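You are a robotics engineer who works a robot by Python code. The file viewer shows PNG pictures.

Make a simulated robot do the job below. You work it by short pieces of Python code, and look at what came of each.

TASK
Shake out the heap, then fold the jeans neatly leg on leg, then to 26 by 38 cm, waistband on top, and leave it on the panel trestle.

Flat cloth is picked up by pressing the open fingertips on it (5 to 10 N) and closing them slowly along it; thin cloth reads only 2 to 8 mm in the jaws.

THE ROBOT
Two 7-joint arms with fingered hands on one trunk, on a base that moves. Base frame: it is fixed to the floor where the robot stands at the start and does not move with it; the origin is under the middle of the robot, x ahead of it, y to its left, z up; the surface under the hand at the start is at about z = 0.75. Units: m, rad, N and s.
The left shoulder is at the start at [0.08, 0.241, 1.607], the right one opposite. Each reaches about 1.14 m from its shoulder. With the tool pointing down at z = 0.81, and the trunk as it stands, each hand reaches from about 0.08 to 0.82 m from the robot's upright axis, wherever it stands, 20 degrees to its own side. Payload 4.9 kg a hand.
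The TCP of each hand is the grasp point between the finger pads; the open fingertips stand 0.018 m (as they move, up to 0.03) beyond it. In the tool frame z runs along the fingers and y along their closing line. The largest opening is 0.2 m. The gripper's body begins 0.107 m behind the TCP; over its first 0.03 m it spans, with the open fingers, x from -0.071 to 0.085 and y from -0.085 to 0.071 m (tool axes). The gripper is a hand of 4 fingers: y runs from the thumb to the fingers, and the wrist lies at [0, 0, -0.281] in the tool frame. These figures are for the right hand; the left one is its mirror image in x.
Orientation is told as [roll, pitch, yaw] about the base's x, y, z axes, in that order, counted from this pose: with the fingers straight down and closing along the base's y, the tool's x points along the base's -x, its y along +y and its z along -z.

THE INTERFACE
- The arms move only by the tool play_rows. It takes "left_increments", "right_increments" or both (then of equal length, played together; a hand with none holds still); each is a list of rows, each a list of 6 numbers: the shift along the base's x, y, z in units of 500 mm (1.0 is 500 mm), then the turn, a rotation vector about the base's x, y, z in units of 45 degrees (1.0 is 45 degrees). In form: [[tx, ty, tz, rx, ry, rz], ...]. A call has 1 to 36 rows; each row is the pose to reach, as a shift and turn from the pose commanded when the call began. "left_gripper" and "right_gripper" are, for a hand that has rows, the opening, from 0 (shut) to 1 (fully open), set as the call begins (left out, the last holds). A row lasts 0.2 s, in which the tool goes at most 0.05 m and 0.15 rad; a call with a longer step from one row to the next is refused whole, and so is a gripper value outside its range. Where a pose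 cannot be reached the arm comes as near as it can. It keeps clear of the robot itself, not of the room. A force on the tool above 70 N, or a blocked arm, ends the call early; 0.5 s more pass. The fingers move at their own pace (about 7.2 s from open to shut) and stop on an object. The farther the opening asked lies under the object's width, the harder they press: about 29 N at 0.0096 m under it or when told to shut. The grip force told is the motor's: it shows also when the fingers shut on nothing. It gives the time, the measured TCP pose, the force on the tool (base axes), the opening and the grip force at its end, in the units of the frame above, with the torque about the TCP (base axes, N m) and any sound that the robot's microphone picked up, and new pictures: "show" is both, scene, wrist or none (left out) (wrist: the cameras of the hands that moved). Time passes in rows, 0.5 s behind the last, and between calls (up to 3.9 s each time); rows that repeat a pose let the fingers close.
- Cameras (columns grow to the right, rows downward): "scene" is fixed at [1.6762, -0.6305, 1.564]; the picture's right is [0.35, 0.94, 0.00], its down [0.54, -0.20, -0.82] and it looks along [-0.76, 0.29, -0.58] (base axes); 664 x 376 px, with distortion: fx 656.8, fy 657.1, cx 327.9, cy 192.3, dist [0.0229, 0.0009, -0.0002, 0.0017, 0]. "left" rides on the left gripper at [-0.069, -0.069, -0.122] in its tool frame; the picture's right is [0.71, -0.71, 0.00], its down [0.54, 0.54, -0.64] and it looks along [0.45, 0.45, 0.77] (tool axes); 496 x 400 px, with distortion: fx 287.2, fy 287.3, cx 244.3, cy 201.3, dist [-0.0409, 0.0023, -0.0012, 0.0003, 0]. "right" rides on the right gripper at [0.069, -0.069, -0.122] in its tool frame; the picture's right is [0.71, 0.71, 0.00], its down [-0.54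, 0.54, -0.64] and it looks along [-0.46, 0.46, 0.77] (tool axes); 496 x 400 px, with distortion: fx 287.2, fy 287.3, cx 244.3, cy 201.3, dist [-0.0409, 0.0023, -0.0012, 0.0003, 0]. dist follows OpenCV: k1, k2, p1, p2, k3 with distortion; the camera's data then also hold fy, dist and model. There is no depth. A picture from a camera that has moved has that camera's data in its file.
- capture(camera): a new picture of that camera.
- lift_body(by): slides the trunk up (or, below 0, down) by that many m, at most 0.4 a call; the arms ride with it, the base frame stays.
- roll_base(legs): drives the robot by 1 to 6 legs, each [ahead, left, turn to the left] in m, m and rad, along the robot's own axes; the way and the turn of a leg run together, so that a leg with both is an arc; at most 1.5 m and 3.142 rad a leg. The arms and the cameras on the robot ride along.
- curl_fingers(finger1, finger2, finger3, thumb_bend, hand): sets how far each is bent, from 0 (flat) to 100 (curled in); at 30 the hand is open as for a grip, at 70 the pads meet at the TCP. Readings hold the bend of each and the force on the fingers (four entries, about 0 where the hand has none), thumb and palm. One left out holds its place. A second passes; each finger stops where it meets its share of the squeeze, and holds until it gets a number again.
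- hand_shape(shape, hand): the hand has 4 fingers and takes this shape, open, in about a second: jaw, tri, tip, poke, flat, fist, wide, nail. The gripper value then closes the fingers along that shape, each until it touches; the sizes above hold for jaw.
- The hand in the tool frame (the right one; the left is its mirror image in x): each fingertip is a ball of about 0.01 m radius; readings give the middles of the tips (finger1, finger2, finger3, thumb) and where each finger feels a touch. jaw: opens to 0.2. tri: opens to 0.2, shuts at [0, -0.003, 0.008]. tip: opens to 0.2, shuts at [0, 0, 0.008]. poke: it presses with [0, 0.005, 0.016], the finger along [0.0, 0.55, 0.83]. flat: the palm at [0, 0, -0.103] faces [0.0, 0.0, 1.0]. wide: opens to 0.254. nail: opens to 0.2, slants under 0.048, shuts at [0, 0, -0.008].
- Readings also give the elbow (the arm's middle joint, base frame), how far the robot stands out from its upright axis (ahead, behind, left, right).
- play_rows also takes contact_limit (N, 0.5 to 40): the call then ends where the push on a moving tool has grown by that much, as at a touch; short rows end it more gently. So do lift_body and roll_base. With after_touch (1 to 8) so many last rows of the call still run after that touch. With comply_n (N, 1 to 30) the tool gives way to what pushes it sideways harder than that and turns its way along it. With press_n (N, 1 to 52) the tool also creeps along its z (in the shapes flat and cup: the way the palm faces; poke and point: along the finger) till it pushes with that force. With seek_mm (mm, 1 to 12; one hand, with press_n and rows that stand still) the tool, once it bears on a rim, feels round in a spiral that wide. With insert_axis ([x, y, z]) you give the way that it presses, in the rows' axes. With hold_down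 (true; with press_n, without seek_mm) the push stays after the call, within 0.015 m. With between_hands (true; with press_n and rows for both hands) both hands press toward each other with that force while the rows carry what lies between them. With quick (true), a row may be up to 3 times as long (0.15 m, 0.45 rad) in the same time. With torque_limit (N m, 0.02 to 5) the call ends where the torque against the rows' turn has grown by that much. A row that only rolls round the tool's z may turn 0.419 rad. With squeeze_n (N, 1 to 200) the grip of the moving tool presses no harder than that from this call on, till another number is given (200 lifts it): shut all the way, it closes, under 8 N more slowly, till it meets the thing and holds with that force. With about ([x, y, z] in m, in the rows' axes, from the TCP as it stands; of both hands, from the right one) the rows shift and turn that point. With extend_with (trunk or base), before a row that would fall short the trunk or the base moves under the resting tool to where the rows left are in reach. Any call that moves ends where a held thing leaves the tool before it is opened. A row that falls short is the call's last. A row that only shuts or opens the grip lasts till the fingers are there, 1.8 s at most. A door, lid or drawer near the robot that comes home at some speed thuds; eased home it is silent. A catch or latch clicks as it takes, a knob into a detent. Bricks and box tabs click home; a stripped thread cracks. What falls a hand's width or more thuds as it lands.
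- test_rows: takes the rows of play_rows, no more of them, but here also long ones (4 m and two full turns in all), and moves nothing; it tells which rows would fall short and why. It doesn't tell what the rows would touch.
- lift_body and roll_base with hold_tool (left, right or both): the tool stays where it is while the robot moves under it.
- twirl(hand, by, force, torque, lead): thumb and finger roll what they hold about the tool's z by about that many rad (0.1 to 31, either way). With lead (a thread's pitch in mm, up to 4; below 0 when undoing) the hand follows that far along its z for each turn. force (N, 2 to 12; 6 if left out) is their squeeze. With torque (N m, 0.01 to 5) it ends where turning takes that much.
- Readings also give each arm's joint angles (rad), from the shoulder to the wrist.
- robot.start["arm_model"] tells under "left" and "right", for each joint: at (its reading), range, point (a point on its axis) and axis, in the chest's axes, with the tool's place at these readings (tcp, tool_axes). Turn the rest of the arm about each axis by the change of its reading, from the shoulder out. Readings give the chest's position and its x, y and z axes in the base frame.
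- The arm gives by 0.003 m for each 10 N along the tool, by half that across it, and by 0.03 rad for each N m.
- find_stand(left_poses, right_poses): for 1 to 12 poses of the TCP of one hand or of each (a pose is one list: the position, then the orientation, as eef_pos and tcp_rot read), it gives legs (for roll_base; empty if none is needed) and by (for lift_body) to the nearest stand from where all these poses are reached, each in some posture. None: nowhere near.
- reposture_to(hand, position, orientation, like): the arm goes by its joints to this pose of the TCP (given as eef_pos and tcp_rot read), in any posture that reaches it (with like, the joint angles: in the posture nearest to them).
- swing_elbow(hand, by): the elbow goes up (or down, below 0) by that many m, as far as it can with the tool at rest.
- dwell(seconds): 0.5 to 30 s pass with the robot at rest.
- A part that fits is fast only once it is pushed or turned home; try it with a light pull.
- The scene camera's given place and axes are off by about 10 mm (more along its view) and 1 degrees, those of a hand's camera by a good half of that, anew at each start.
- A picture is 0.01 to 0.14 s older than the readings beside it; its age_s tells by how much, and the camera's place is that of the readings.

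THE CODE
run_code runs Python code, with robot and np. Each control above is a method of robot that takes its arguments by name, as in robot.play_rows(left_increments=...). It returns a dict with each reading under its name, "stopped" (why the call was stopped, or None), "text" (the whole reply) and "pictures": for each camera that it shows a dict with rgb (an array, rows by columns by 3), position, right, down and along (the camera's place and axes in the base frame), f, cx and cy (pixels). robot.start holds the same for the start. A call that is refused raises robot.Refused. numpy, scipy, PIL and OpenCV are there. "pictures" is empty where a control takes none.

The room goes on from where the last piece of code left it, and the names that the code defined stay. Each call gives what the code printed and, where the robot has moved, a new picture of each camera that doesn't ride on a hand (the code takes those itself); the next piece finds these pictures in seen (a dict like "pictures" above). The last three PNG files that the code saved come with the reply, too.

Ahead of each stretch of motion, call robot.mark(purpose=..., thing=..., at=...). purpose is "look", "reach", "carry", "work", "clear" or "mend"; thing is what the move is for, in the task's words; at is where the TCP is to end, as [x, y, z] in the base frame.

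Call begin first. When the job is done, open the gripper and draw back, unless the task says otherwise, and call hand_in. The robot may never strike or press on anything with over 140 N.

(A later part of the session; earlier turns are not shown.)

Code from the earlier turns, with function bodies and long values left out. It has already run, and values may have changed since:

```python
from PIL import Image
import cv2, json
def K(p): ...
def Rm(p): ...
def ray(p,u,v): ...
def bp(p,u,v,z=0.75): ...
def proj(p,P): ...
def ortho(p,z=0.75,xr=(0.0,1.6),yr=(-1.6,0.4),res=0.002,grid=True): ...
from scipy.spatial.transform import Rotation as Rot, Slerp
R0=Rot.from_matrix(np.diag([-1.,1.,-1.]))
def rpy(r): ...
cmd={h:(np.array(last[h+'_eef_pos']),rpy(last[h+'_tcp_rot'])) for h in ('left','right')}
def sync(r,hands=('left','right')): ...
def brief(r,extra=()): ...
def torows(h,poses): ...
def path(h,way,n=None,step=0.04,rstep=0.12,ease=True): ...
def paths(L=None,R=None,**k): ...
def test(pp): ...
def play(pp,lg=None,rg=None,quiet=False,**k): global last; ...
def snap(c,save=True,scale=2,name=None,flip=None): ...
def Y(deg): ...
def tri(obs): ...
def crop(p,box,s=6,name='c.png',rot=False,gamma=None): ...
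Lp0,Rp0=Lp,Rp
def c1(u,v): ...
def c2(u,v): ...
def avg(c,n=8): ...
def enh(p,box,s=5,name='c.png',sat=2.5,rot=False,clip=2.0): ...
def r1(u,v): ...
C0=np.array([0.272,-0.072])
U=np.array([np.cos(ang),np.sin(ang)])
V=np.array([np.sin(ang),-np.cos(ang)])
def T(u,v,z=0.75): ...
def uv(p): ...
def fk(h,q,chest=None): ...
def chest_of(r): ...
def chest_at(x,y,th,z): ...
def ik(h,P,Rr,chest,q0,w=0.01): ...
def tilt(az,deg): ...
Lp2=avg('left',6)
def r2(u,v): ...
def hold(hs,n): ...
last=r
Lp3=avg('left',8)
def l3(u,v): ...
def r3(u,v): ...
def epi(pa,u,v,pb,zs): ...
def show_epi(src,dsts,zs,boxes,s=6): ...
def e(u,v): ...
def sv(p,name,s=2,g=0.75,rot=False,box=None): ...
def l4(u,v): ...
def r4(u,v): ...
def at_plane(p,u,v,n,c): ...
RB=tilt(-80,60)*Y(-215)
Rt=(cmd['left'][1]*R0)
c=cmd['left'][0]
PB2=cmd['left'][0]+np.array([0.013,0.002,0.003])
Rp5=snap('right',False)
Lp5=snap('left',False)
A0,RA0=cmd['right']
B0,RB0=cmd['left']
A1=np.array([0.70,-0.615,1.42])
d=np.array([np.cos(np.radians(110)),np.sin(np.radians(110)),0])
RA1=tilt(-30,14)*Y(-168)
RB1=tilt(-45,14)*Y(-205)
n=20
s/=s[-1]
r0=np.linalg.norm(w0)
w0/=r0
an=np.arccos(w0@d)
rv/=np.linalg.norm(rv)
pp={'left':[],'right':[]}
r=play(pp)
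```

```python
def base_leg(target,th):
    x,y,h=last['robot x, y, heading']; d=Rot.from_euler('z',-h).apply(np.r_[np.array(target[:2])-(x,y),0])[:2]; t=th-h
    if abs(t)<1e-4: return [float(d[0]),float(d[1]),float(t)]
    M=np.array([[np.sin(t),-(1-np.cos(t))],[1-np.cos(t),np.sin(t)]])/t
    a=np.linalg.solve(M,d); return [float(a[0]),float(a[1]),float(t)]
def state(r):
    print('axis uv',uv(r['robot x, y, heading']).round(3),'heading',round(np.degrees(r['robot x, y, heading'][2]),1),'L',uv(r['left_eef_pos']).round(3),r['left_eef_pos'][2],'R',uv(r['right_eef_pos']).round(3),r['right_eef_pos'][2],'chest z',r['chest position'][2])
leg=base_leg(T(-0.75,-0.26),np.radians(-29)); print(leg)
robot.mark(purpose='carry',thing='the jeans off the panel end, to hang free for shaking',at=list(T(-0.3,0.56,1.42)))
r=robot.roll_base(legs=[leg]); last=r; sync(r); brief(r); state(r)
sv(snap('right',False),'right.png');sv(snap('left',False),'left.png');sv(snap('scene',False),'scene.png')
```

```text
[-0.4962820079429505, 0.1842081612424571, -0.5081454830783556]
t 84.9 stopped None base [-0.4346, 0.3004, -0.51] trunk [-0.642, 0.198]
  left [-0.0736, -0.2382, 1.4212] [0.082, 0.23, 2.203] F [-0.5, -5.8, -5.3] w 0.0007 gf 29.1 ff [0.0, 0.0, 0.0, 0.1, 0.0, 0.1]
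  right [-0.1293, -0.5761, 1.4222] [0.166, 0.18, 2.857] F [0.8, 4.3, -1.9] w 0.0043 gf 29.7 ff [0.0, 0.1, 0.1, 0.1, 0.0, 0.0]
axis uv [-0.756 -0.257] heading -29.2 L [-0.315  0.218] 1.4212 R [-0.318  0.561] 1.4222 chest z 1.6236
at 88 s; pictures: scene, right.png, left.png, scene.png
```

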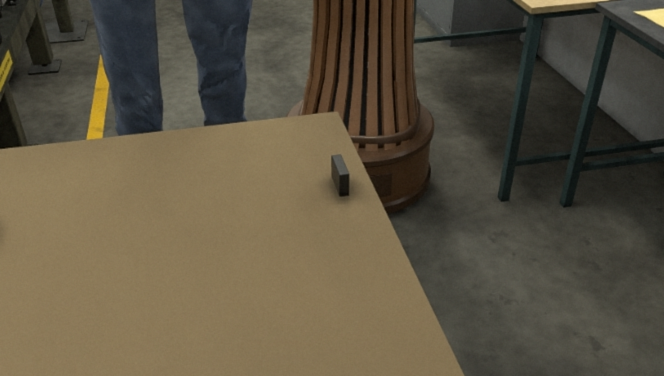

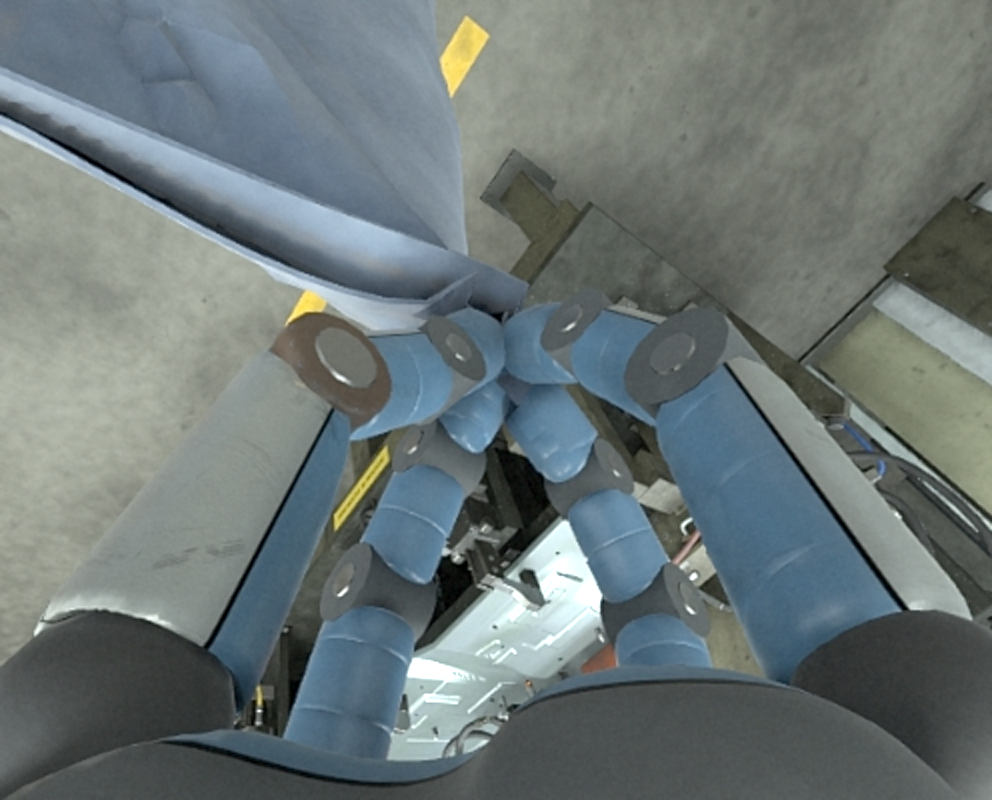

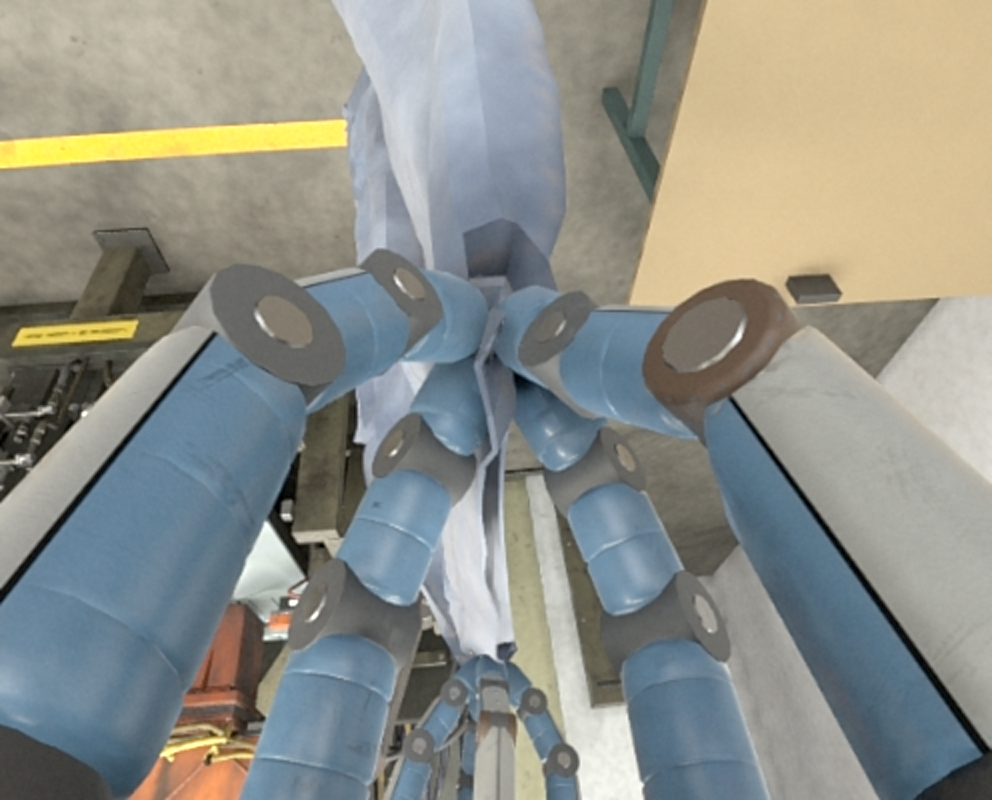

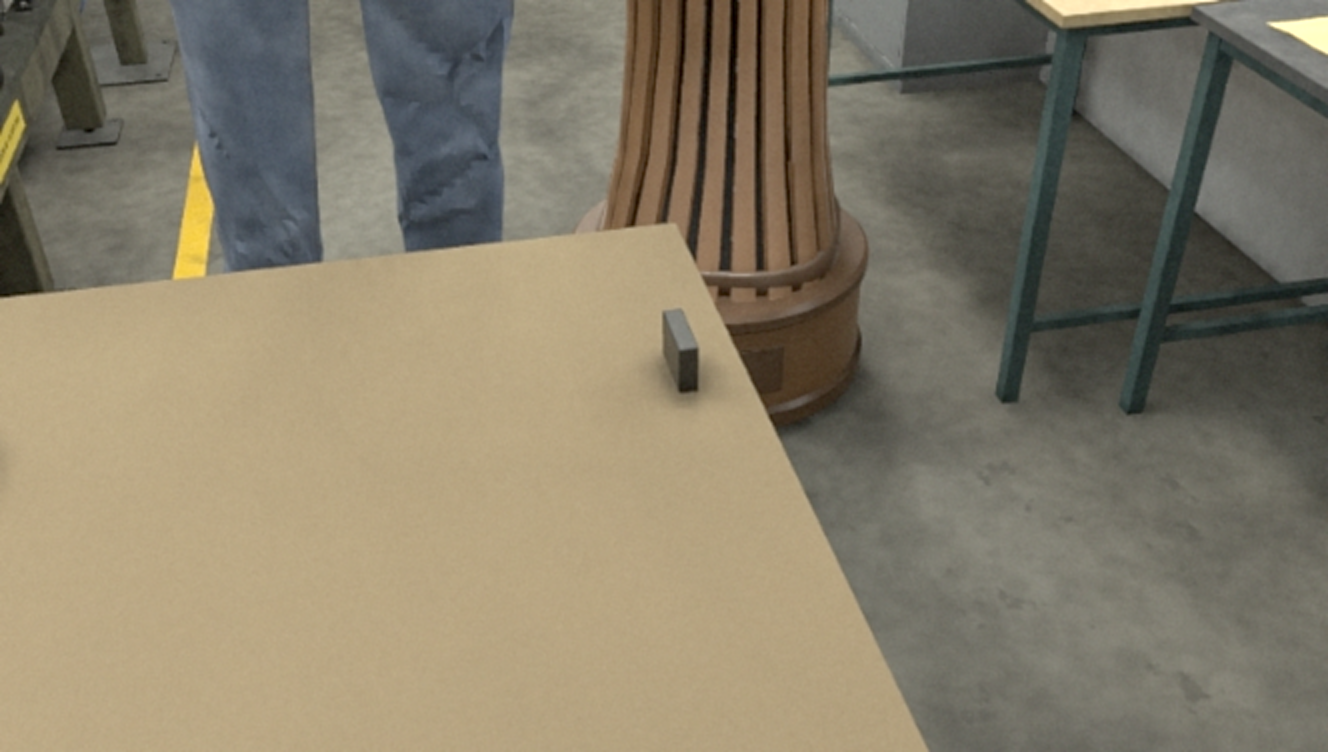

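```python
U3=np.r_[U,0]; V3=np.r_[V,0]; Z3=np.array([0,0,1.])
seq=[(0.0,-0.05),(0.0,-0.10)]+[(0.04,0.03),(0.08,0.16),(0.04,0.03),(0.0,-0.10)]*3+[(0.04,0.03),(0.08,0.16),(0.04,0.03),(0.0,-0.08),(0,-0.08),(0,-0.08)]
pp={h:[(cmd[h][0]+a*U3+b*Z3+(0.001 if h=='left' else -0.001)*V3,cmd[h][1]) for a,b in seq] for h in ('left','right')}
test(pp)
robot.mark(purpose='work',thing='shake out the jeans',at=list(pp['right'][-1][0]))
r=play(pp,quick=True); state(r)
sv(snap('right',False),'right.png');sv(snap('left',False),'left.png');sv(snap('scene',False),'scene.png')
```

```text
every row is in reach
left fingertips at the last pose, as now bent (base frame): [[-0.083, -0.23, 1.327], [-0.08, -0.248, 1.332], [-0.063, -0.255, 1.336], [-0.063, -0.235, 1.331]]
right fingertips at the last pose, as now bent (base frame): [[-0.116, -0.585, 1.337], [-0.134, -0.594, 1.341], [-0.134, -0.577, 1.332], [-0.124, -0.569, 1.333]]
t 97.3 stopped None base [-0.4341, 0.3009, -0.51] trunk [-0.642, 0.198]
  left [-0.0719, -0.2402, 1.3404] [0.082, 0.23, 2.204] F [-0.8, -2.6, -5.3] w 0.0011 gf 29.0 ff [0.1, 0.0, 0.1, 0.0, 0.1, 0.1]
  right [-0.1269, -0.5752, 1.3413] [0.168, 0.18, 2.855] F [-0.2, 1.3, -2.1] w 0.0043 gf 28.6 ff [0.0, 0.0, 0.0, 0.0, 0.1, 0.0]
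  > left joints allow a turn about the tool's z of: [2.618, -3.665]
  > right joints allow a turn about the tool's z of: [1.571, -4.712]
axis uv [-0.756 -0.258] heading -29.2 L [-0.313  0.22 ] 1.3404 R [-0.315  0.559] 1.3413 chest z 1.6237
at 100 s; pictures: scene, right.png, left.png, scene.png
```

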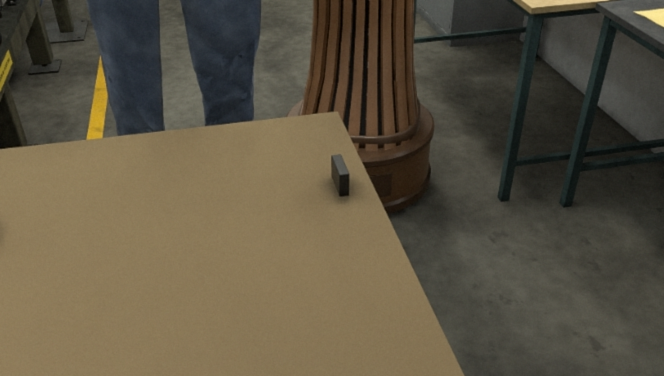

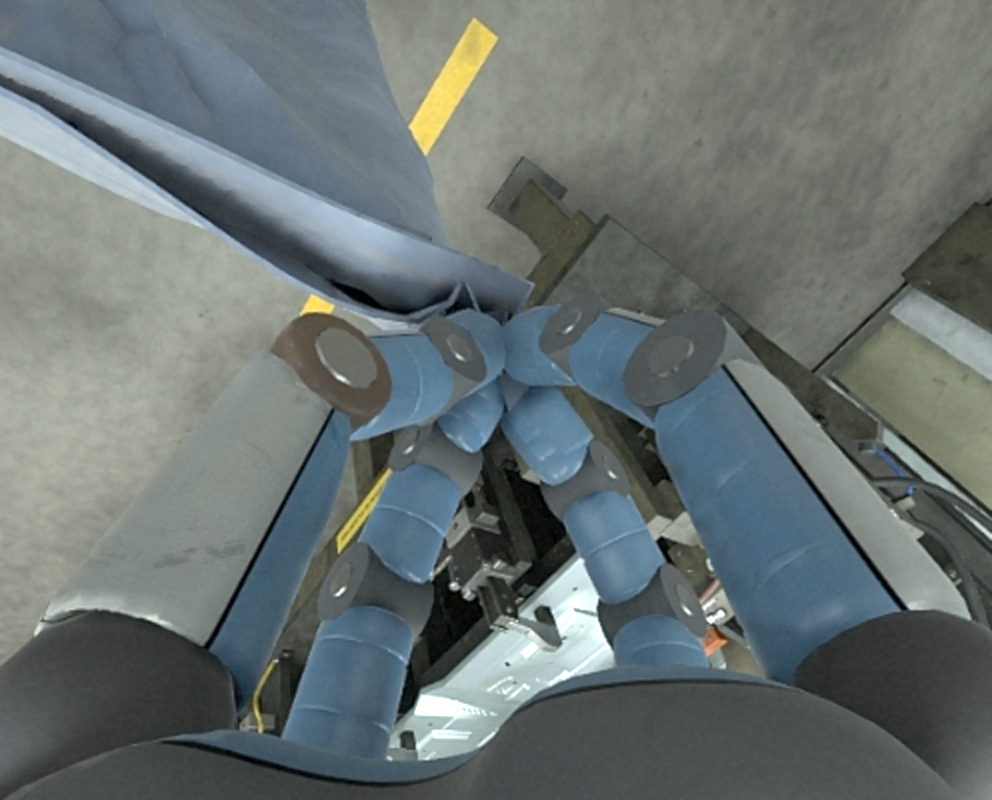

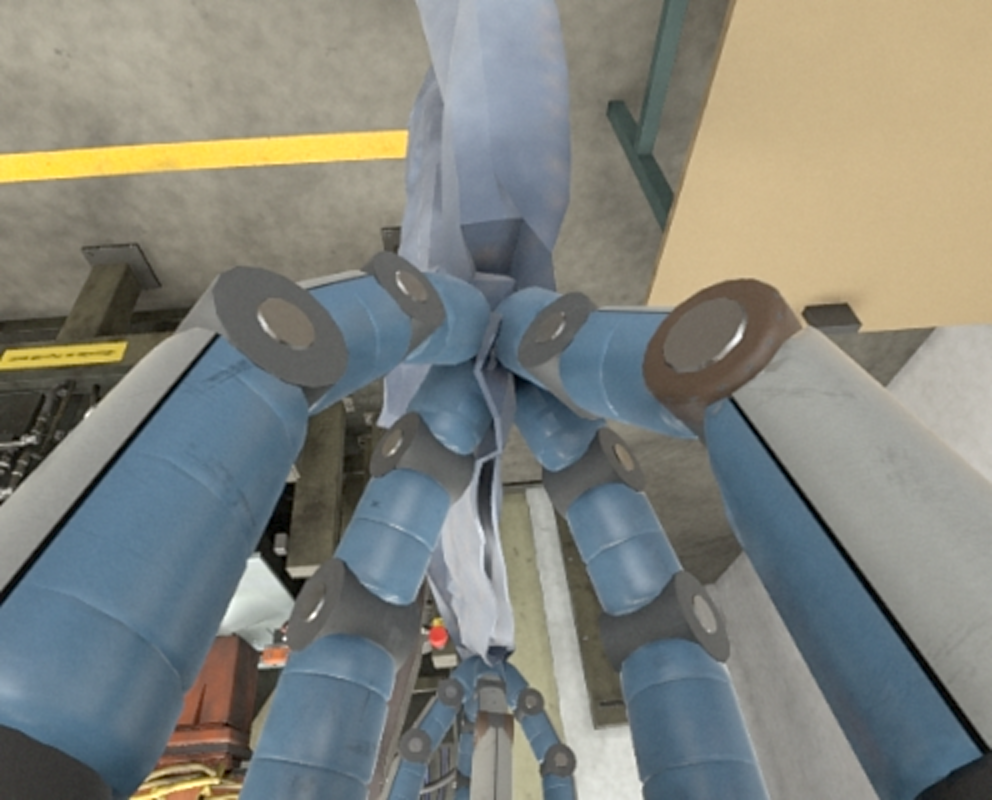

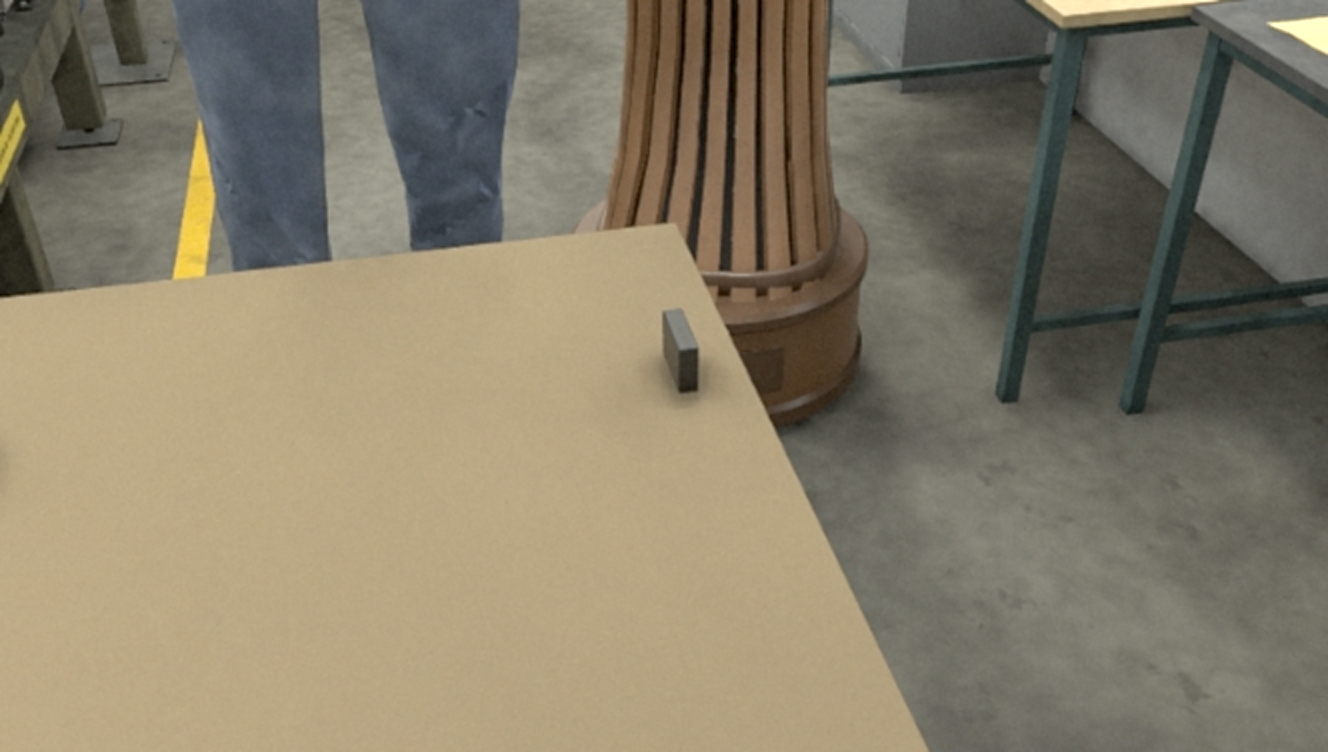

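```python
def t2(a,b): 
    X,e=tri([(Lp2,a[0]/2,a[1]/2),(Lp3,b[0]/2,b[1]/2)]); return uv(X).round(3),X[2].round(3),e
print('rim corner',t2((710,200),(660,137)),'bottom',t2((688,175),(645,120)))
for p,a,z in [(Lp2,(710,200),0.09),(Lp2,(688,175),0),(Lp2,(354,331),0.09),(Lp2,(362,300),0),(Lp3,(660,137),0.09),(Lp3,(645,120),0),(Lp3,(400,240),0.09),(Lp3,(388,226),0),(Lp0,(622,174),0.09),(Lp0,(616,155),0),(Lp0,(384,118),0.09),(Lp0,(381,99),0)]:
    print(a,z,uv(bp(p,a[0]/2,a[1]/2,z)).round(3))
for p,a in [(Lp2,(308,98)),(Lp2,(325,113)),(Lp3,(352,61)),(Lp3,(364,72))]: print('leg',uv(bp(p,a[0]/2,a[1]/2,0)).round(3))
Sx=avg('scene',4); a=cv2.resize(Sx['rgb'],None,fx=2,fy=2,interpolation=cv2.INTER_CUBIC)
x,y,_=last['robot x, y, heading']
for z,rad in [(0.02,0.3),(0.25,0.3),(0.75,0.17)]:
    P=np.array([[x+rad*np.cos(t),y+rad*np.sin(t),z] for t in np.linspace(0,6.28,80)])
    for q in proj(Sx,P): cv2.circle(a,(int(q[0]*2+1),int(q[1]*2+1)),1,(0,255,0),-1)
Image.fromarray(a).save('scene.png')
for pa in [T(0.72,0.39,0.9)]: print(proj(Sx,pa))
def leg_v(u,v,uu): return uv(at_plane(Sx,u/2,v/2,U3,C0@U+uu)).round(3), at_plane(Sx,u/2,v/2,U3,C0@U+uu)[2].round(3)
for a in [(175,0),(318,0),(362,0),(520,0),(232,268),(330,258),(410,248),(503,240)]: print(a,leg_v(*a,-0.314))
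```

```text
rim corner (array([ 0.708, -0.387]), np.float64(0.107), [array([ 0.2, -0.2]), array([-0.1,  0.1])]) bottom (array([ 0.682, -0.382]), np.float64(0.022), [array([ 0.3, -0.2]), array([-0.2,  0.2])])
(710, 200) 0.09 [ 0.717 -0.387]
(688, 175) 0 [ 0.692 -0.382]
(354, 331) 0.09 [0.476 0.321]
(362, 300) 0 [0.462 0.302]
(660, 137) 0.09 [ 0.714 -0.388]
(645, 120) 0 [ 0.689 -0.384]
(400, 240) 0.09 [0.49  0.264]
(388, 226) 0 [0.46  0.296]
(622, 174) 0.09 [ 0.695 -0.395]
(616, 155) 0 [ 0.679 -0.396]
(384, 118) 0.09 [0.522 0.12 ]
(381, 99) 0 [0.502 0.136]
leg [0.125 0.062]
leg [0.162 0.059]
leg [0.129 0.062]
leg [0.163 0.059]
[[186.61406553 275.54687526]]
(175, 0) (array([-0.314,  0.603]), np.float64(0.982))
(318, 0) (array([-0.314,  0.422]), np.float64(0.97))
(362, 0) (array([-0.314,  0.365]), np.float64(0.966))
(520, 0) (array([-0.314,  0.152]), np.float64(0.951))
(232, 268) (array([-0.314,  0.604]), np.float64(0.58))
(330, 258) (array([-0.314,  0.461]), np.float64(0.58))
(410, 248) (array([-0.314,  0.342]), np.float64(0.584))
(503, 240) (array([-0.314,  0.201]), np.float64(0.582))
at 106 s; pictures: scene.png
```

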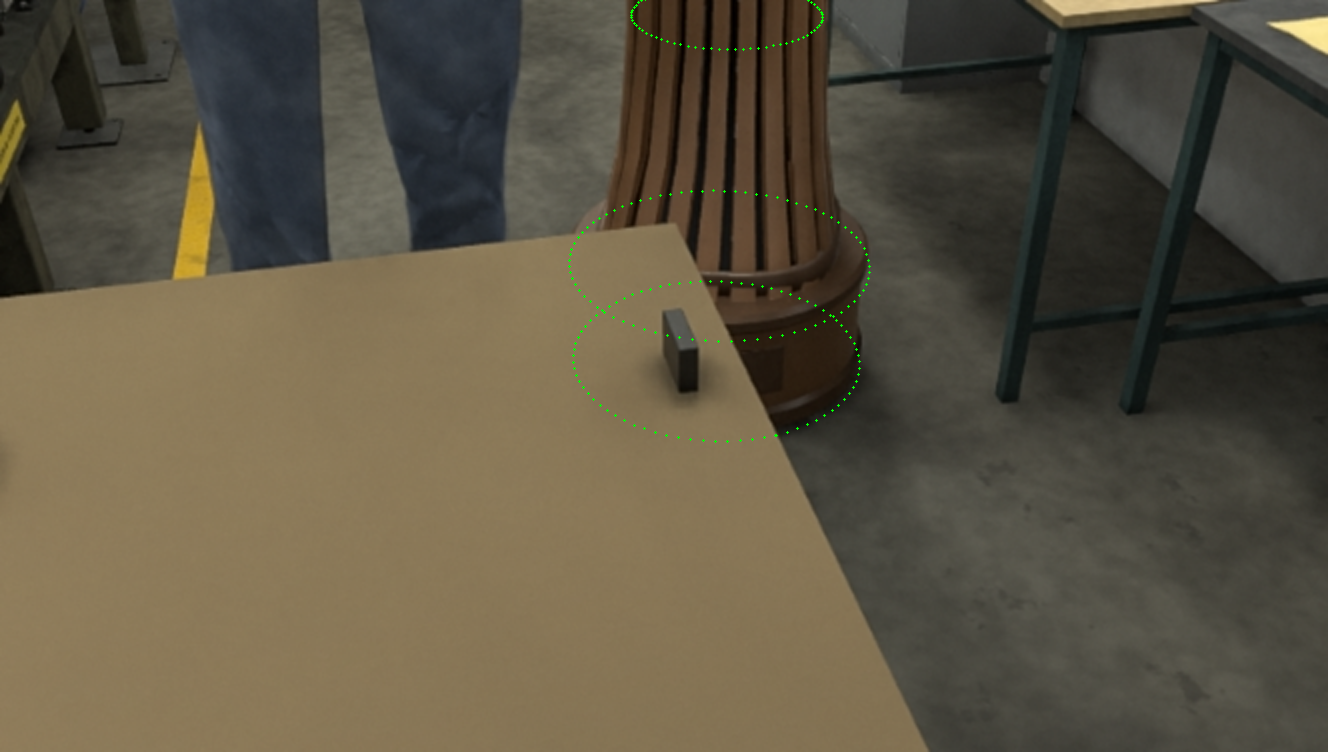

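```python
leg=base_leg(T(0.04,-0.277),np.radians(-29.2)); print(leg)
robot.mark(purpose='carry',thing='the jeans, drawn flat over the end of the panel trestle',at=list(T(0.48,0.54,0.94)))
r=robot.roll_base(legs=[leg]); last=r; sync(r); brief(r); state(r)
sv(snap('scene',False),'scene0.png')
if not r['stopped']:
    r=robot.lift_body(by=-0.4); last=r; sync(r); brief(r); state(r)
sv(snap('left',False),'left.png');sv(snap('scene',False),'scene.png')
```

```text
[0.7401319993983714, 0.29287421605832525, 0.000363858417655738]
t 112.3 stopped None base [0.353, 0.1879, -0.515] trunk [-0.642, 0.198]
  left [0.716, -0.3531, 1.3399] [0.082, 0.23, 2.201] F [-2.3, -2.8, -3.7] w 0.0007 gf 28.7 ff [0.0, 0.0, 0.0, 0.0, 0.1, 0.0]
  right [0.6597, -0.6883, 1.3427] [0.167, 0.18, 2.852] F [-0.6, 1.8, -1.5] w 0.0043 gf 29.0 ff [0.1, 0.0, 0.0, 0.0, 0.0, 0.1]
axis uv [ 0.039 -0.269] heading -29.5 L [0.483 0.208] 1.3399 R [0.479 0.548] 1.3427 chest z 1.6237
t 119.7 stopped None base [0.3528, 0.188, -0.515] trunk [-0.242, 0.598]
  left [0.7157, -0.3521, 0.9402] [0.082, 0.232, 2.201] F [-0.7, -1.7, -1.3] w 0.0011 gf 29.4 ff [0.0, 0.1, 0.0, 0.1, 0.0, 0.1]
  right [0.6588, -0.6868, 0.9448] [0.169, 0.18, 2.852] F [0.5, -0.3, 0.9] w 0.0043 gf 28.8 ff [0.0, 0.0, 0.0, 0.0, 0.0, 0.1]
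axis uv [ 0.039 -0.269] heading -29.5 L [0.482 0.207] 0.9402 R [0.478 0.547] 0.9448 chest z 1.2261
at 120 s; pictures: scene, scene0.png, left.png, scene.png
```

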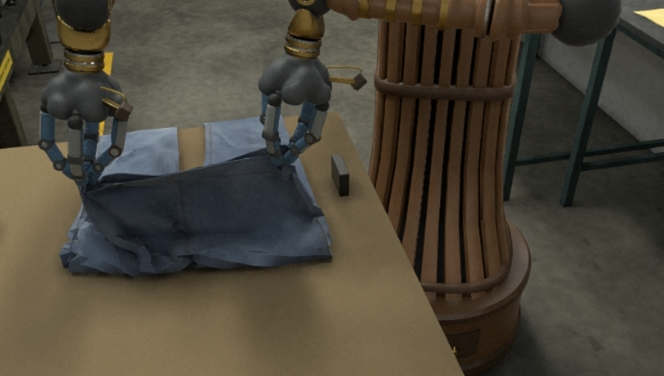

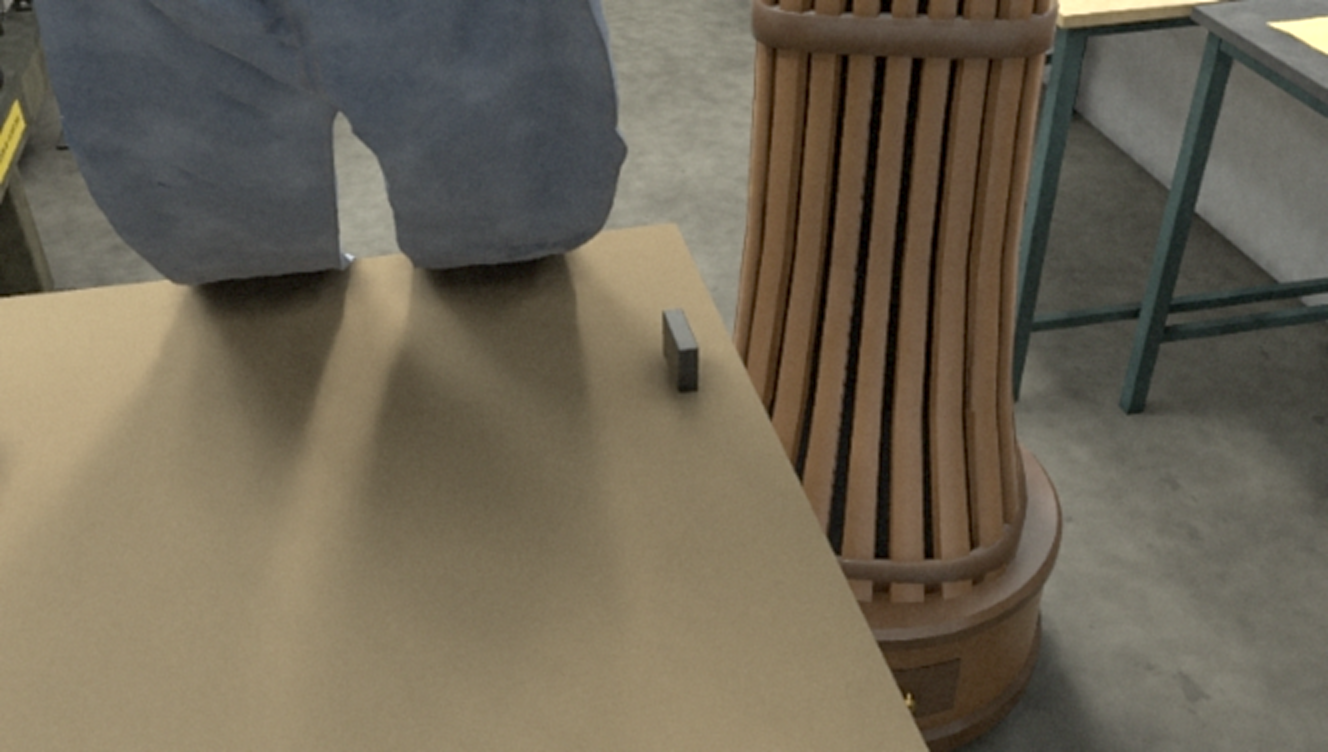

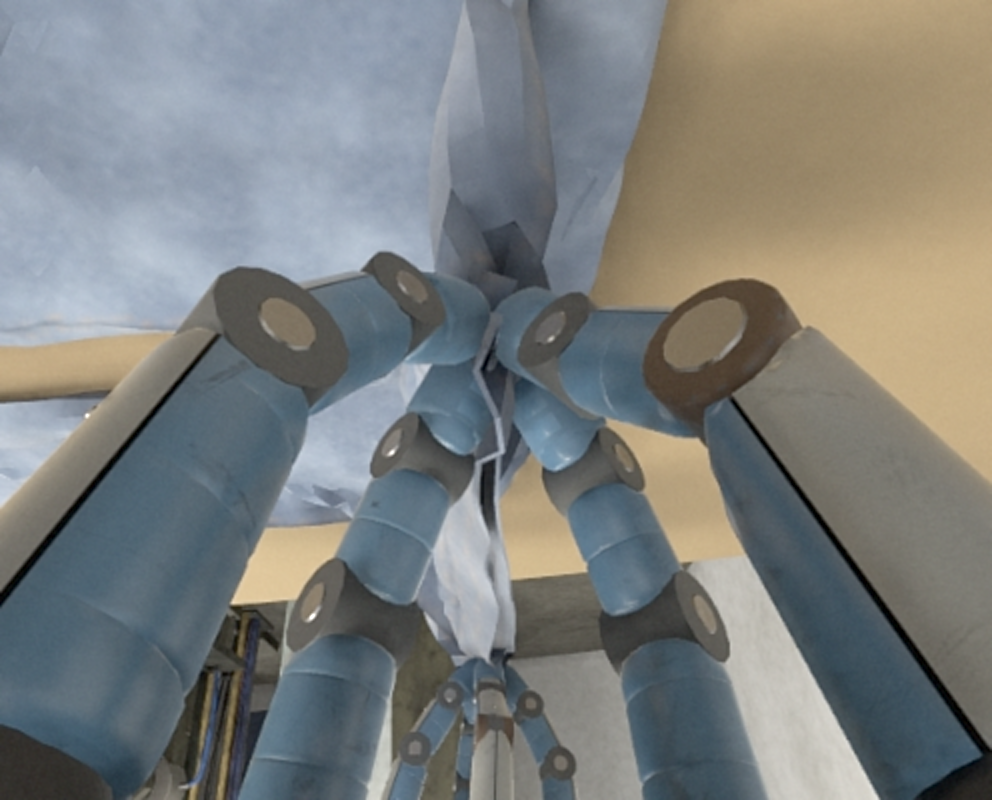

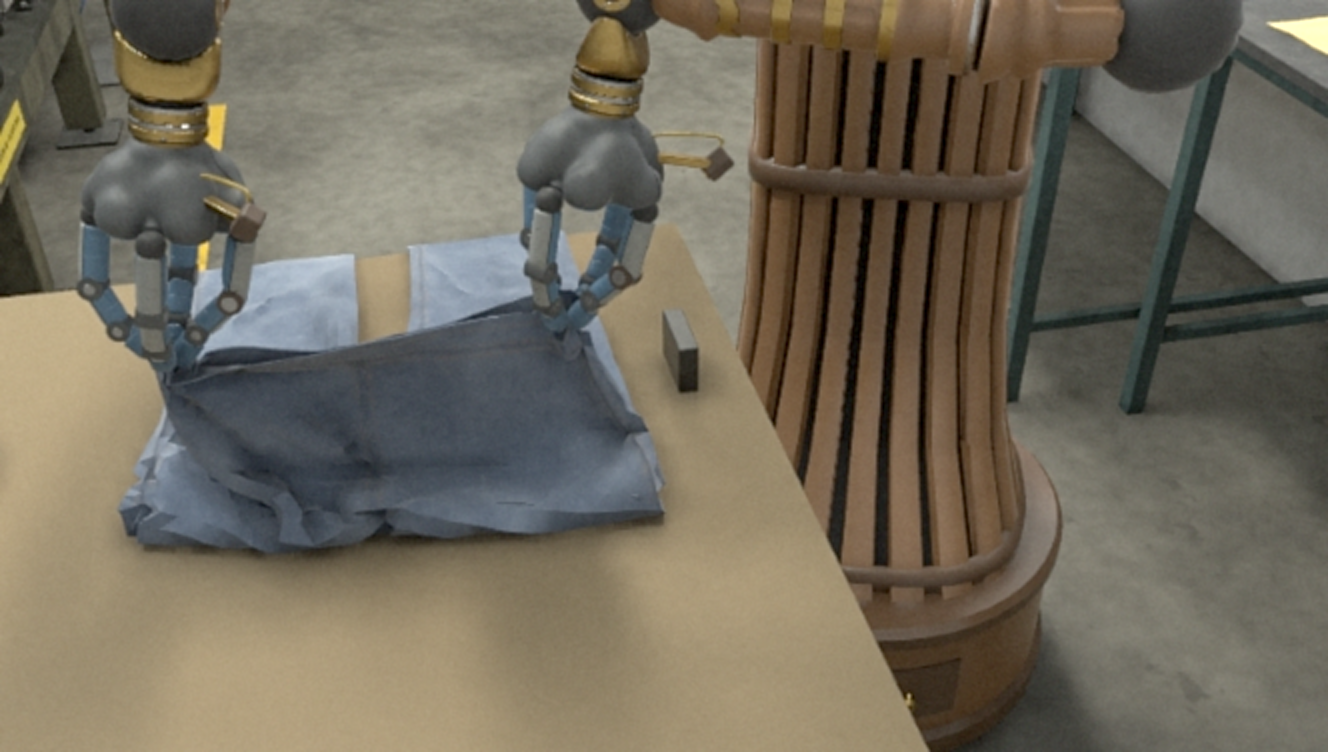

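```python
leg=base_leg(T(0.28,-0.272),np.radians(-29.5)); print(leg)
robot.mark(purpose='carry',thing='the jeans, drawn flat along the panel trestle',at=list(T(1.05,0.55,0.79)))
r=robot.roll_base(legs=[leg]); last=r; sync(r); brief(r); state(r)
sv(snap('scene',False),'scene0.png')
RAe=tilt(-55,27)*Y(-197); RBe=tilt(-50,20)*Y(-234)
for uu,zz in [(1.05,0.775),(1.10,0.775),(1.15,0.775)]:
    print(uu); test(paths(R=[(T(0.95,0.55,0.85),RAe),(T(uu,0.55,zz),RAe)],L=[(T(0.95,0.21,0.85),RBe),(T(uu,0.21,zz),RBe)]))
```

```text
[0.22471164381973996, 0.08676696487712567, 0.00012787066167274652]
t 122.1 stopped None base [0.5957, 0.1514, -0.515] trunk [-0.244, 0.596]
  left [0.9511, -0.3874, 0.9407] [0.082, 0.232, 2.199] F [-0.8, -3.6, -1.9] w 0.0007 gf 28.8 ff [0.0, 0.0, 0.0, 0.0, 0.0, 0.0]
  right [0.8945, -0.7219, 0.9452] [0.167, 0.182, 2.85] F [-0.1, 1.2, -0.3] w 0.0043 gf 29.9 ff [0.1, 0.0, 0.0, 0.1, 0.0, 0.0]
axis uv [ 0.285 -0.271] heading -29.5 L [0.72  0.205] 0.9407 R [0.717 0.545] 0.9452 chest z 1.2262
1.05
every row is in reach
left fingertips at the last pose, as now bent (base frame): [[1.27, -0.436, 0.76], [1.272, -0.453, 0.764], [1.29, -0.46, 0.77], [1.288, -0.441, 0.767]]
right fingertips at the last pose, as now bent (base frame): [[1.237, -0.79, 0.773], [1.219, -0.798, 0.775], [1.22, -0.783, 0.764], [1.23, -0.776, 0.765]]
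1.1
left hand would fall short: row 12 (row 12: the arm is stretched; short by 0.009 m and 0.0 rad; the last pose is in reach with the trunk moved by -0.05 m; with extend_with the robot looks for a place from which the rows are in reach)
right hand would fall short: row 11, 12 (row 11: the arm is stretched; short by 0.028 m and 0.0 rad; no clear posture reaches the last pose from here; it does with the base 0.1 m ahead and 0.0 to the left and the trunk moved by -0.15; with extend_with the robot looks for a place from which the rows are in reach)
left fingertips at the last pose, as now bent (base frame): [[1.319, -0.444, 0.76], [1.322, -0.461, 0.764], [1.339, -0.468, 0.77], [1.337, -0.448, 0.767]]
right fingertips at the last pose, as now bent (base frame): [[1.286, -0.797, 0.773], [1.268, -0.805, 0.775], [1.269, -0.791, 0.764], [1.279, -0.784, 0.765]]
1.15
left hand would fall short: row 12, 13 (row 12: the arm is stretched; short by 0.039 m and 0.0 rad; no clear posture reaches the last pose from here; it does with the base 0.1 m ahead and 0.0 to the left and the trunk moved by -0.15; with extend_with the robot looks for a place from which the rows are in reach)
right hand would fall short: row 11, 12, 13 (row 11: the arm is stretched; short by 0.037 m and 0.0 rad; no clear posture reaches the last pose from here; it does with the base 0.2 m ahead and 0.0 to the left; with extend_with the robot looks for a place from which the rows are in reach)
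left fingertips at the last pose, as now bent (base frame): [[1.369, -0.451, 0.76], [1.371, -0.469, 0.764], [1.389, -0.476, 0.77], [1.387, -0.456, 0.767]]
right fingertips at the last pose, as now bent (base frame): [[1.336, -0.805, 0.773], [1.317, -0.813, 0.775], [1.319, -0.798, 0.764], [1.329, -0.792, 0.765]]
at 123 s; pictures: scene, scene0.png
```

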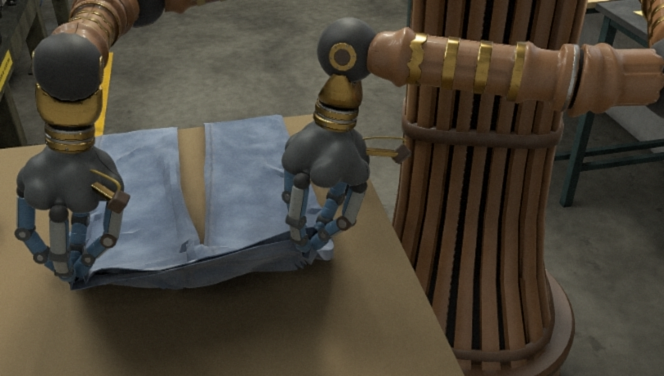

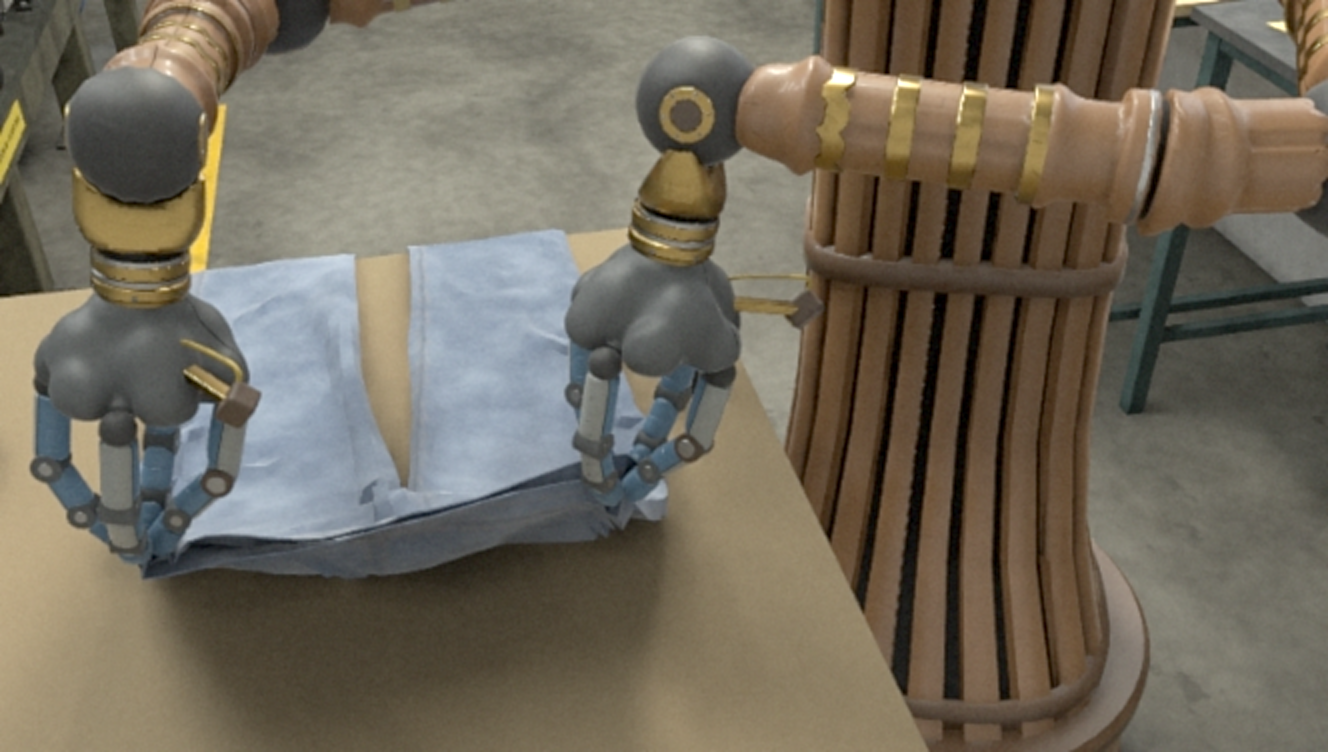

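```python
RAe=tilt(-55,34)*Y(-197); RBe=tilt(-50,27)*Y(-234)
pp=paths(R=[(T(1.0,0.552,0.84),RAe)],L=[(T(1.0,0.208,0.84),RBe)],step=0.025); test(pp)
r=play(pp); state(r); print(r['left_joint angles'],r['right_joint angles'])
sv(snap('right',False),'right.png');sv(snap('left',False),'left.png');sv(snap('scene',False),'scene.png')
```

```text
every row is in reach
left fingertips at the last pose, as now bent (base frame): [[1.222, -0.427, 0.824], [1.224, -0.444, 0.83], [1.241, -0.45, 0.838], [1.24, -0.431, 0.832]]
right fingertips at the last pose, as now bent (base frame): [[1.187, -0.784, 0.839], [1.169, -0.792, 0.841], [1.171, -0.778, 0.829], [1.181, -0.771, 0.83]]
t 126.2 stopped None base [0.5959, 0.1514, -0.515] trunk [-0.244, 0.596]
  left [1.2281, -0.435, 0.8384] [-0.033, 0.466, 2.192] F [-4.5, -7.3, -2.6] w 0.0007 gf 29.2 ff [0.0, 0.0, 0.0, 0.1, 0.1, 0.0]
  right [1.1763, -0.7717, 0.8409] [0.393, 0.456, 2.937] F [-1.3, 4.8, -0.5] w 0.0043 gf 29.2 ff [0.0, 0.1, 0.0, 0.0, 0.0, 0.0]
  > left joints allow a turn about the tool's z of: [2.269, -4.363]
  > right joints allow a turn about the tool's z of: [1.745, -4.887]
axis uv [ 0.285 -0.271] heading -29.5 L [1.001 0.209] 0.8384 R [1.003 0.55 ] 0.8409 chest z 1.2264
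[0.021, 1.412, -1.648, 1.182, 1.077, -1.129, -0.716] [0.806, 1.312, -1.504, 1.093, 0.873, -1.08, 1.759]
at 126 s; pictures: scene, right.png, left.png, scene.png
```

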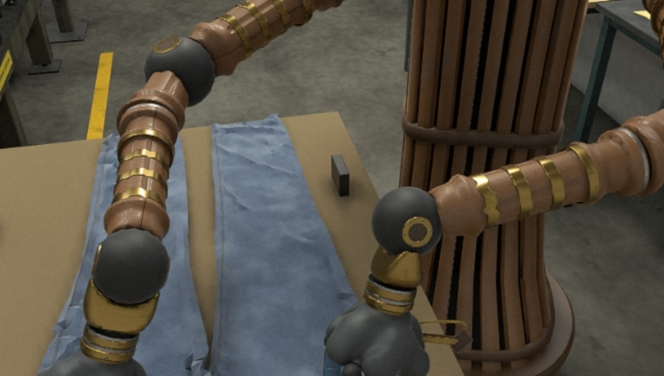

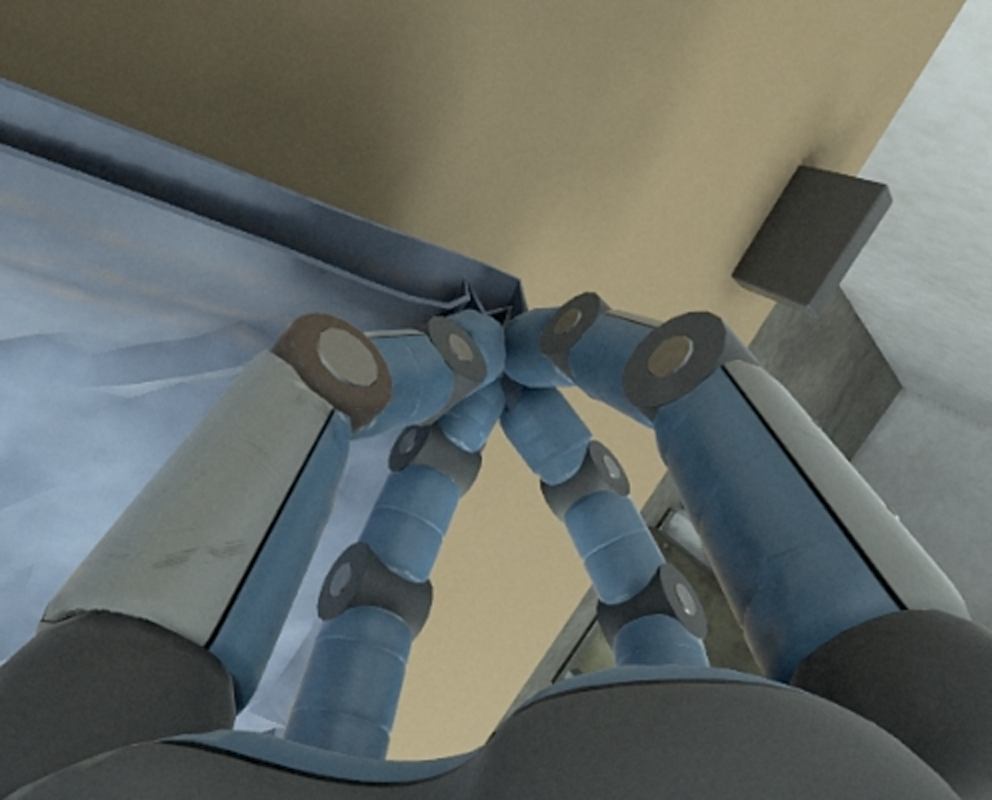

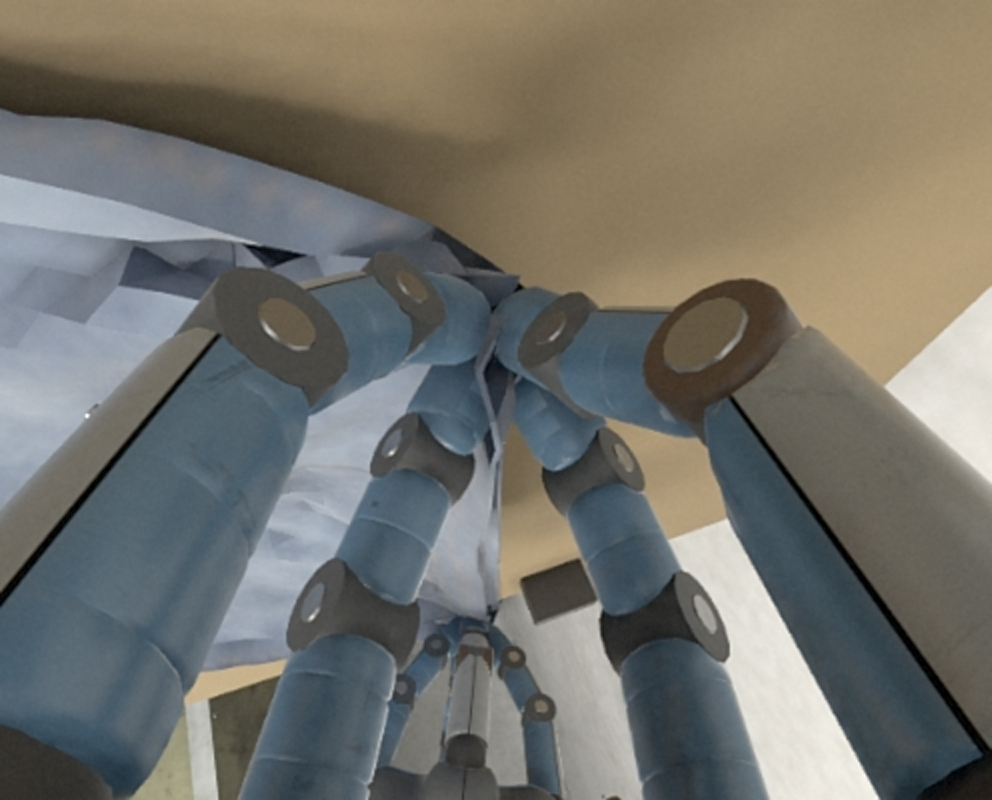

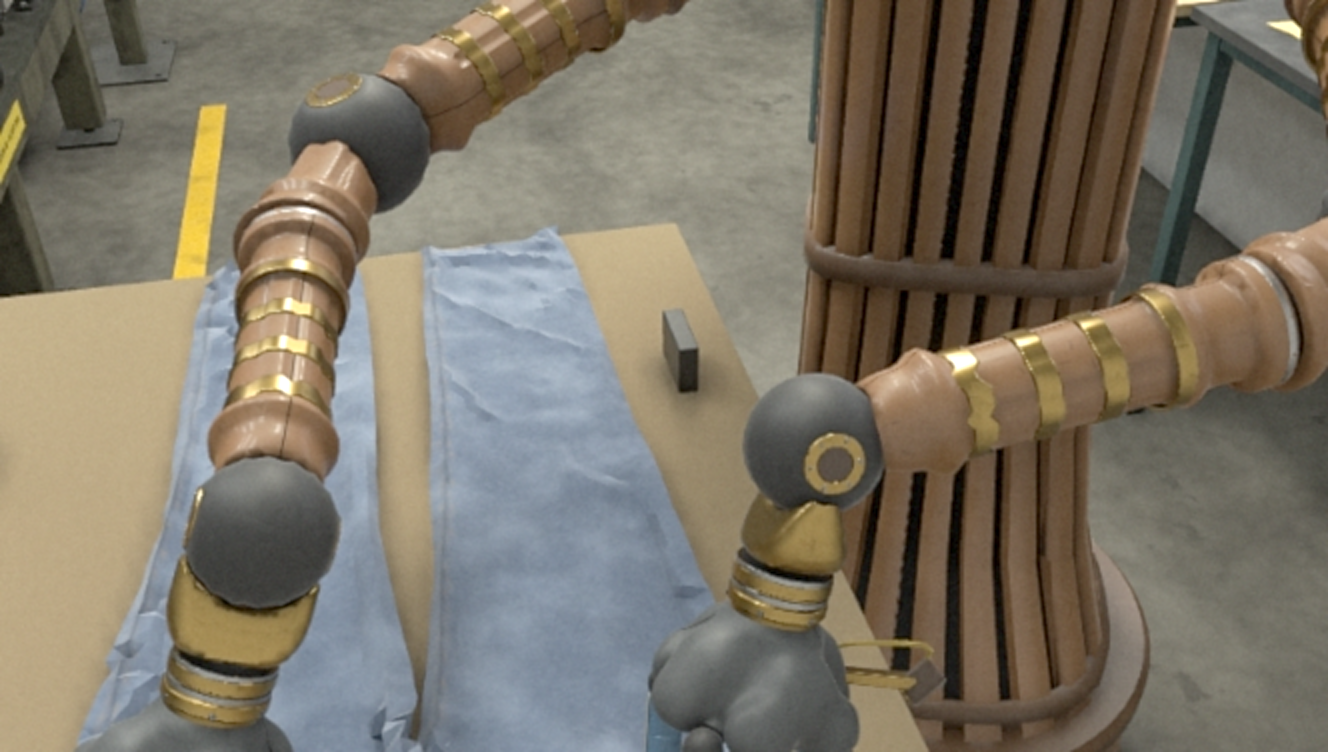

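```python
RAe=tilt(-52,40)*Y(-197); RBe=tilt(-42,31)*Y(-234)
pp=paths(R=[(T(1.08,0.549,0.81),RAe)],L=[(T(1.08,0.210,0.81),RBe)],step=0.02); test(pp)
r=play(pp); state(r); print(r['left_joint angles'],r['right_joint angles'])
sv(snap('right',False),'right.png');sv(snap('left',False),'left.png');sv(avg('scene',3),'scene.png',s=4,box=(60,80,380,260))
```

```text
every row is in reach
left fingertips at the last pose, as now bent (base frame): [[1.302, -0.443, 0.794], [1.304, -0.459, 0.799], [1.32, -0.465, 0.809], [1.319, -0.446, 0.802]]
right fingertips at the last pose, as now bent (base frame): [[1.267, -0.793, 0.811], [1.248, -0.801, 0.812], [1.252, -0.788, 0.799], [1.261, -0.781, 0.8]]
t 127.9 stopped None base [0.5959, 0.1514, -0.515] trunk [-0.244, 0.596]
  left [1.3074, -0.4497, 0.8087] [-0.12, 0.529, 2.162] F [-2.6, -4.5, -1.1] w 0.0007 gf 28.6 ff [0.0, 0.0, 0.0, 0.1, 0.1, 0.0]
  right [1.2547, -0.7829, 0.8104] [0.452, 0.55, 2.974] F [-1.9, 2.3, 0.5] w 0.0043 gf 28.8 ff [0.0, 0.0, 0.0, 0.0, 0.0, 0.1]
  > left joints allow a turn about the tool's z of: [2.094, -4.189]
  > right joints allow a turn about the tool's z of: [1.396, -4.887]
axis uv [ 0.285 -0.271] heading -29.5 L [1.082 0.211] 0.8087 R [1.082 0.548] 0.8104 chest z 1.2266
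[-0.051, 1.381, -1.67, 0.925, 1.037, -1.009, -0.84] [0.602, 1.272, -1.457, 0.777, 0.805, -0.876, 1.731]
at 128 s; pictures: scene, right.png, left.png, scene.png
```

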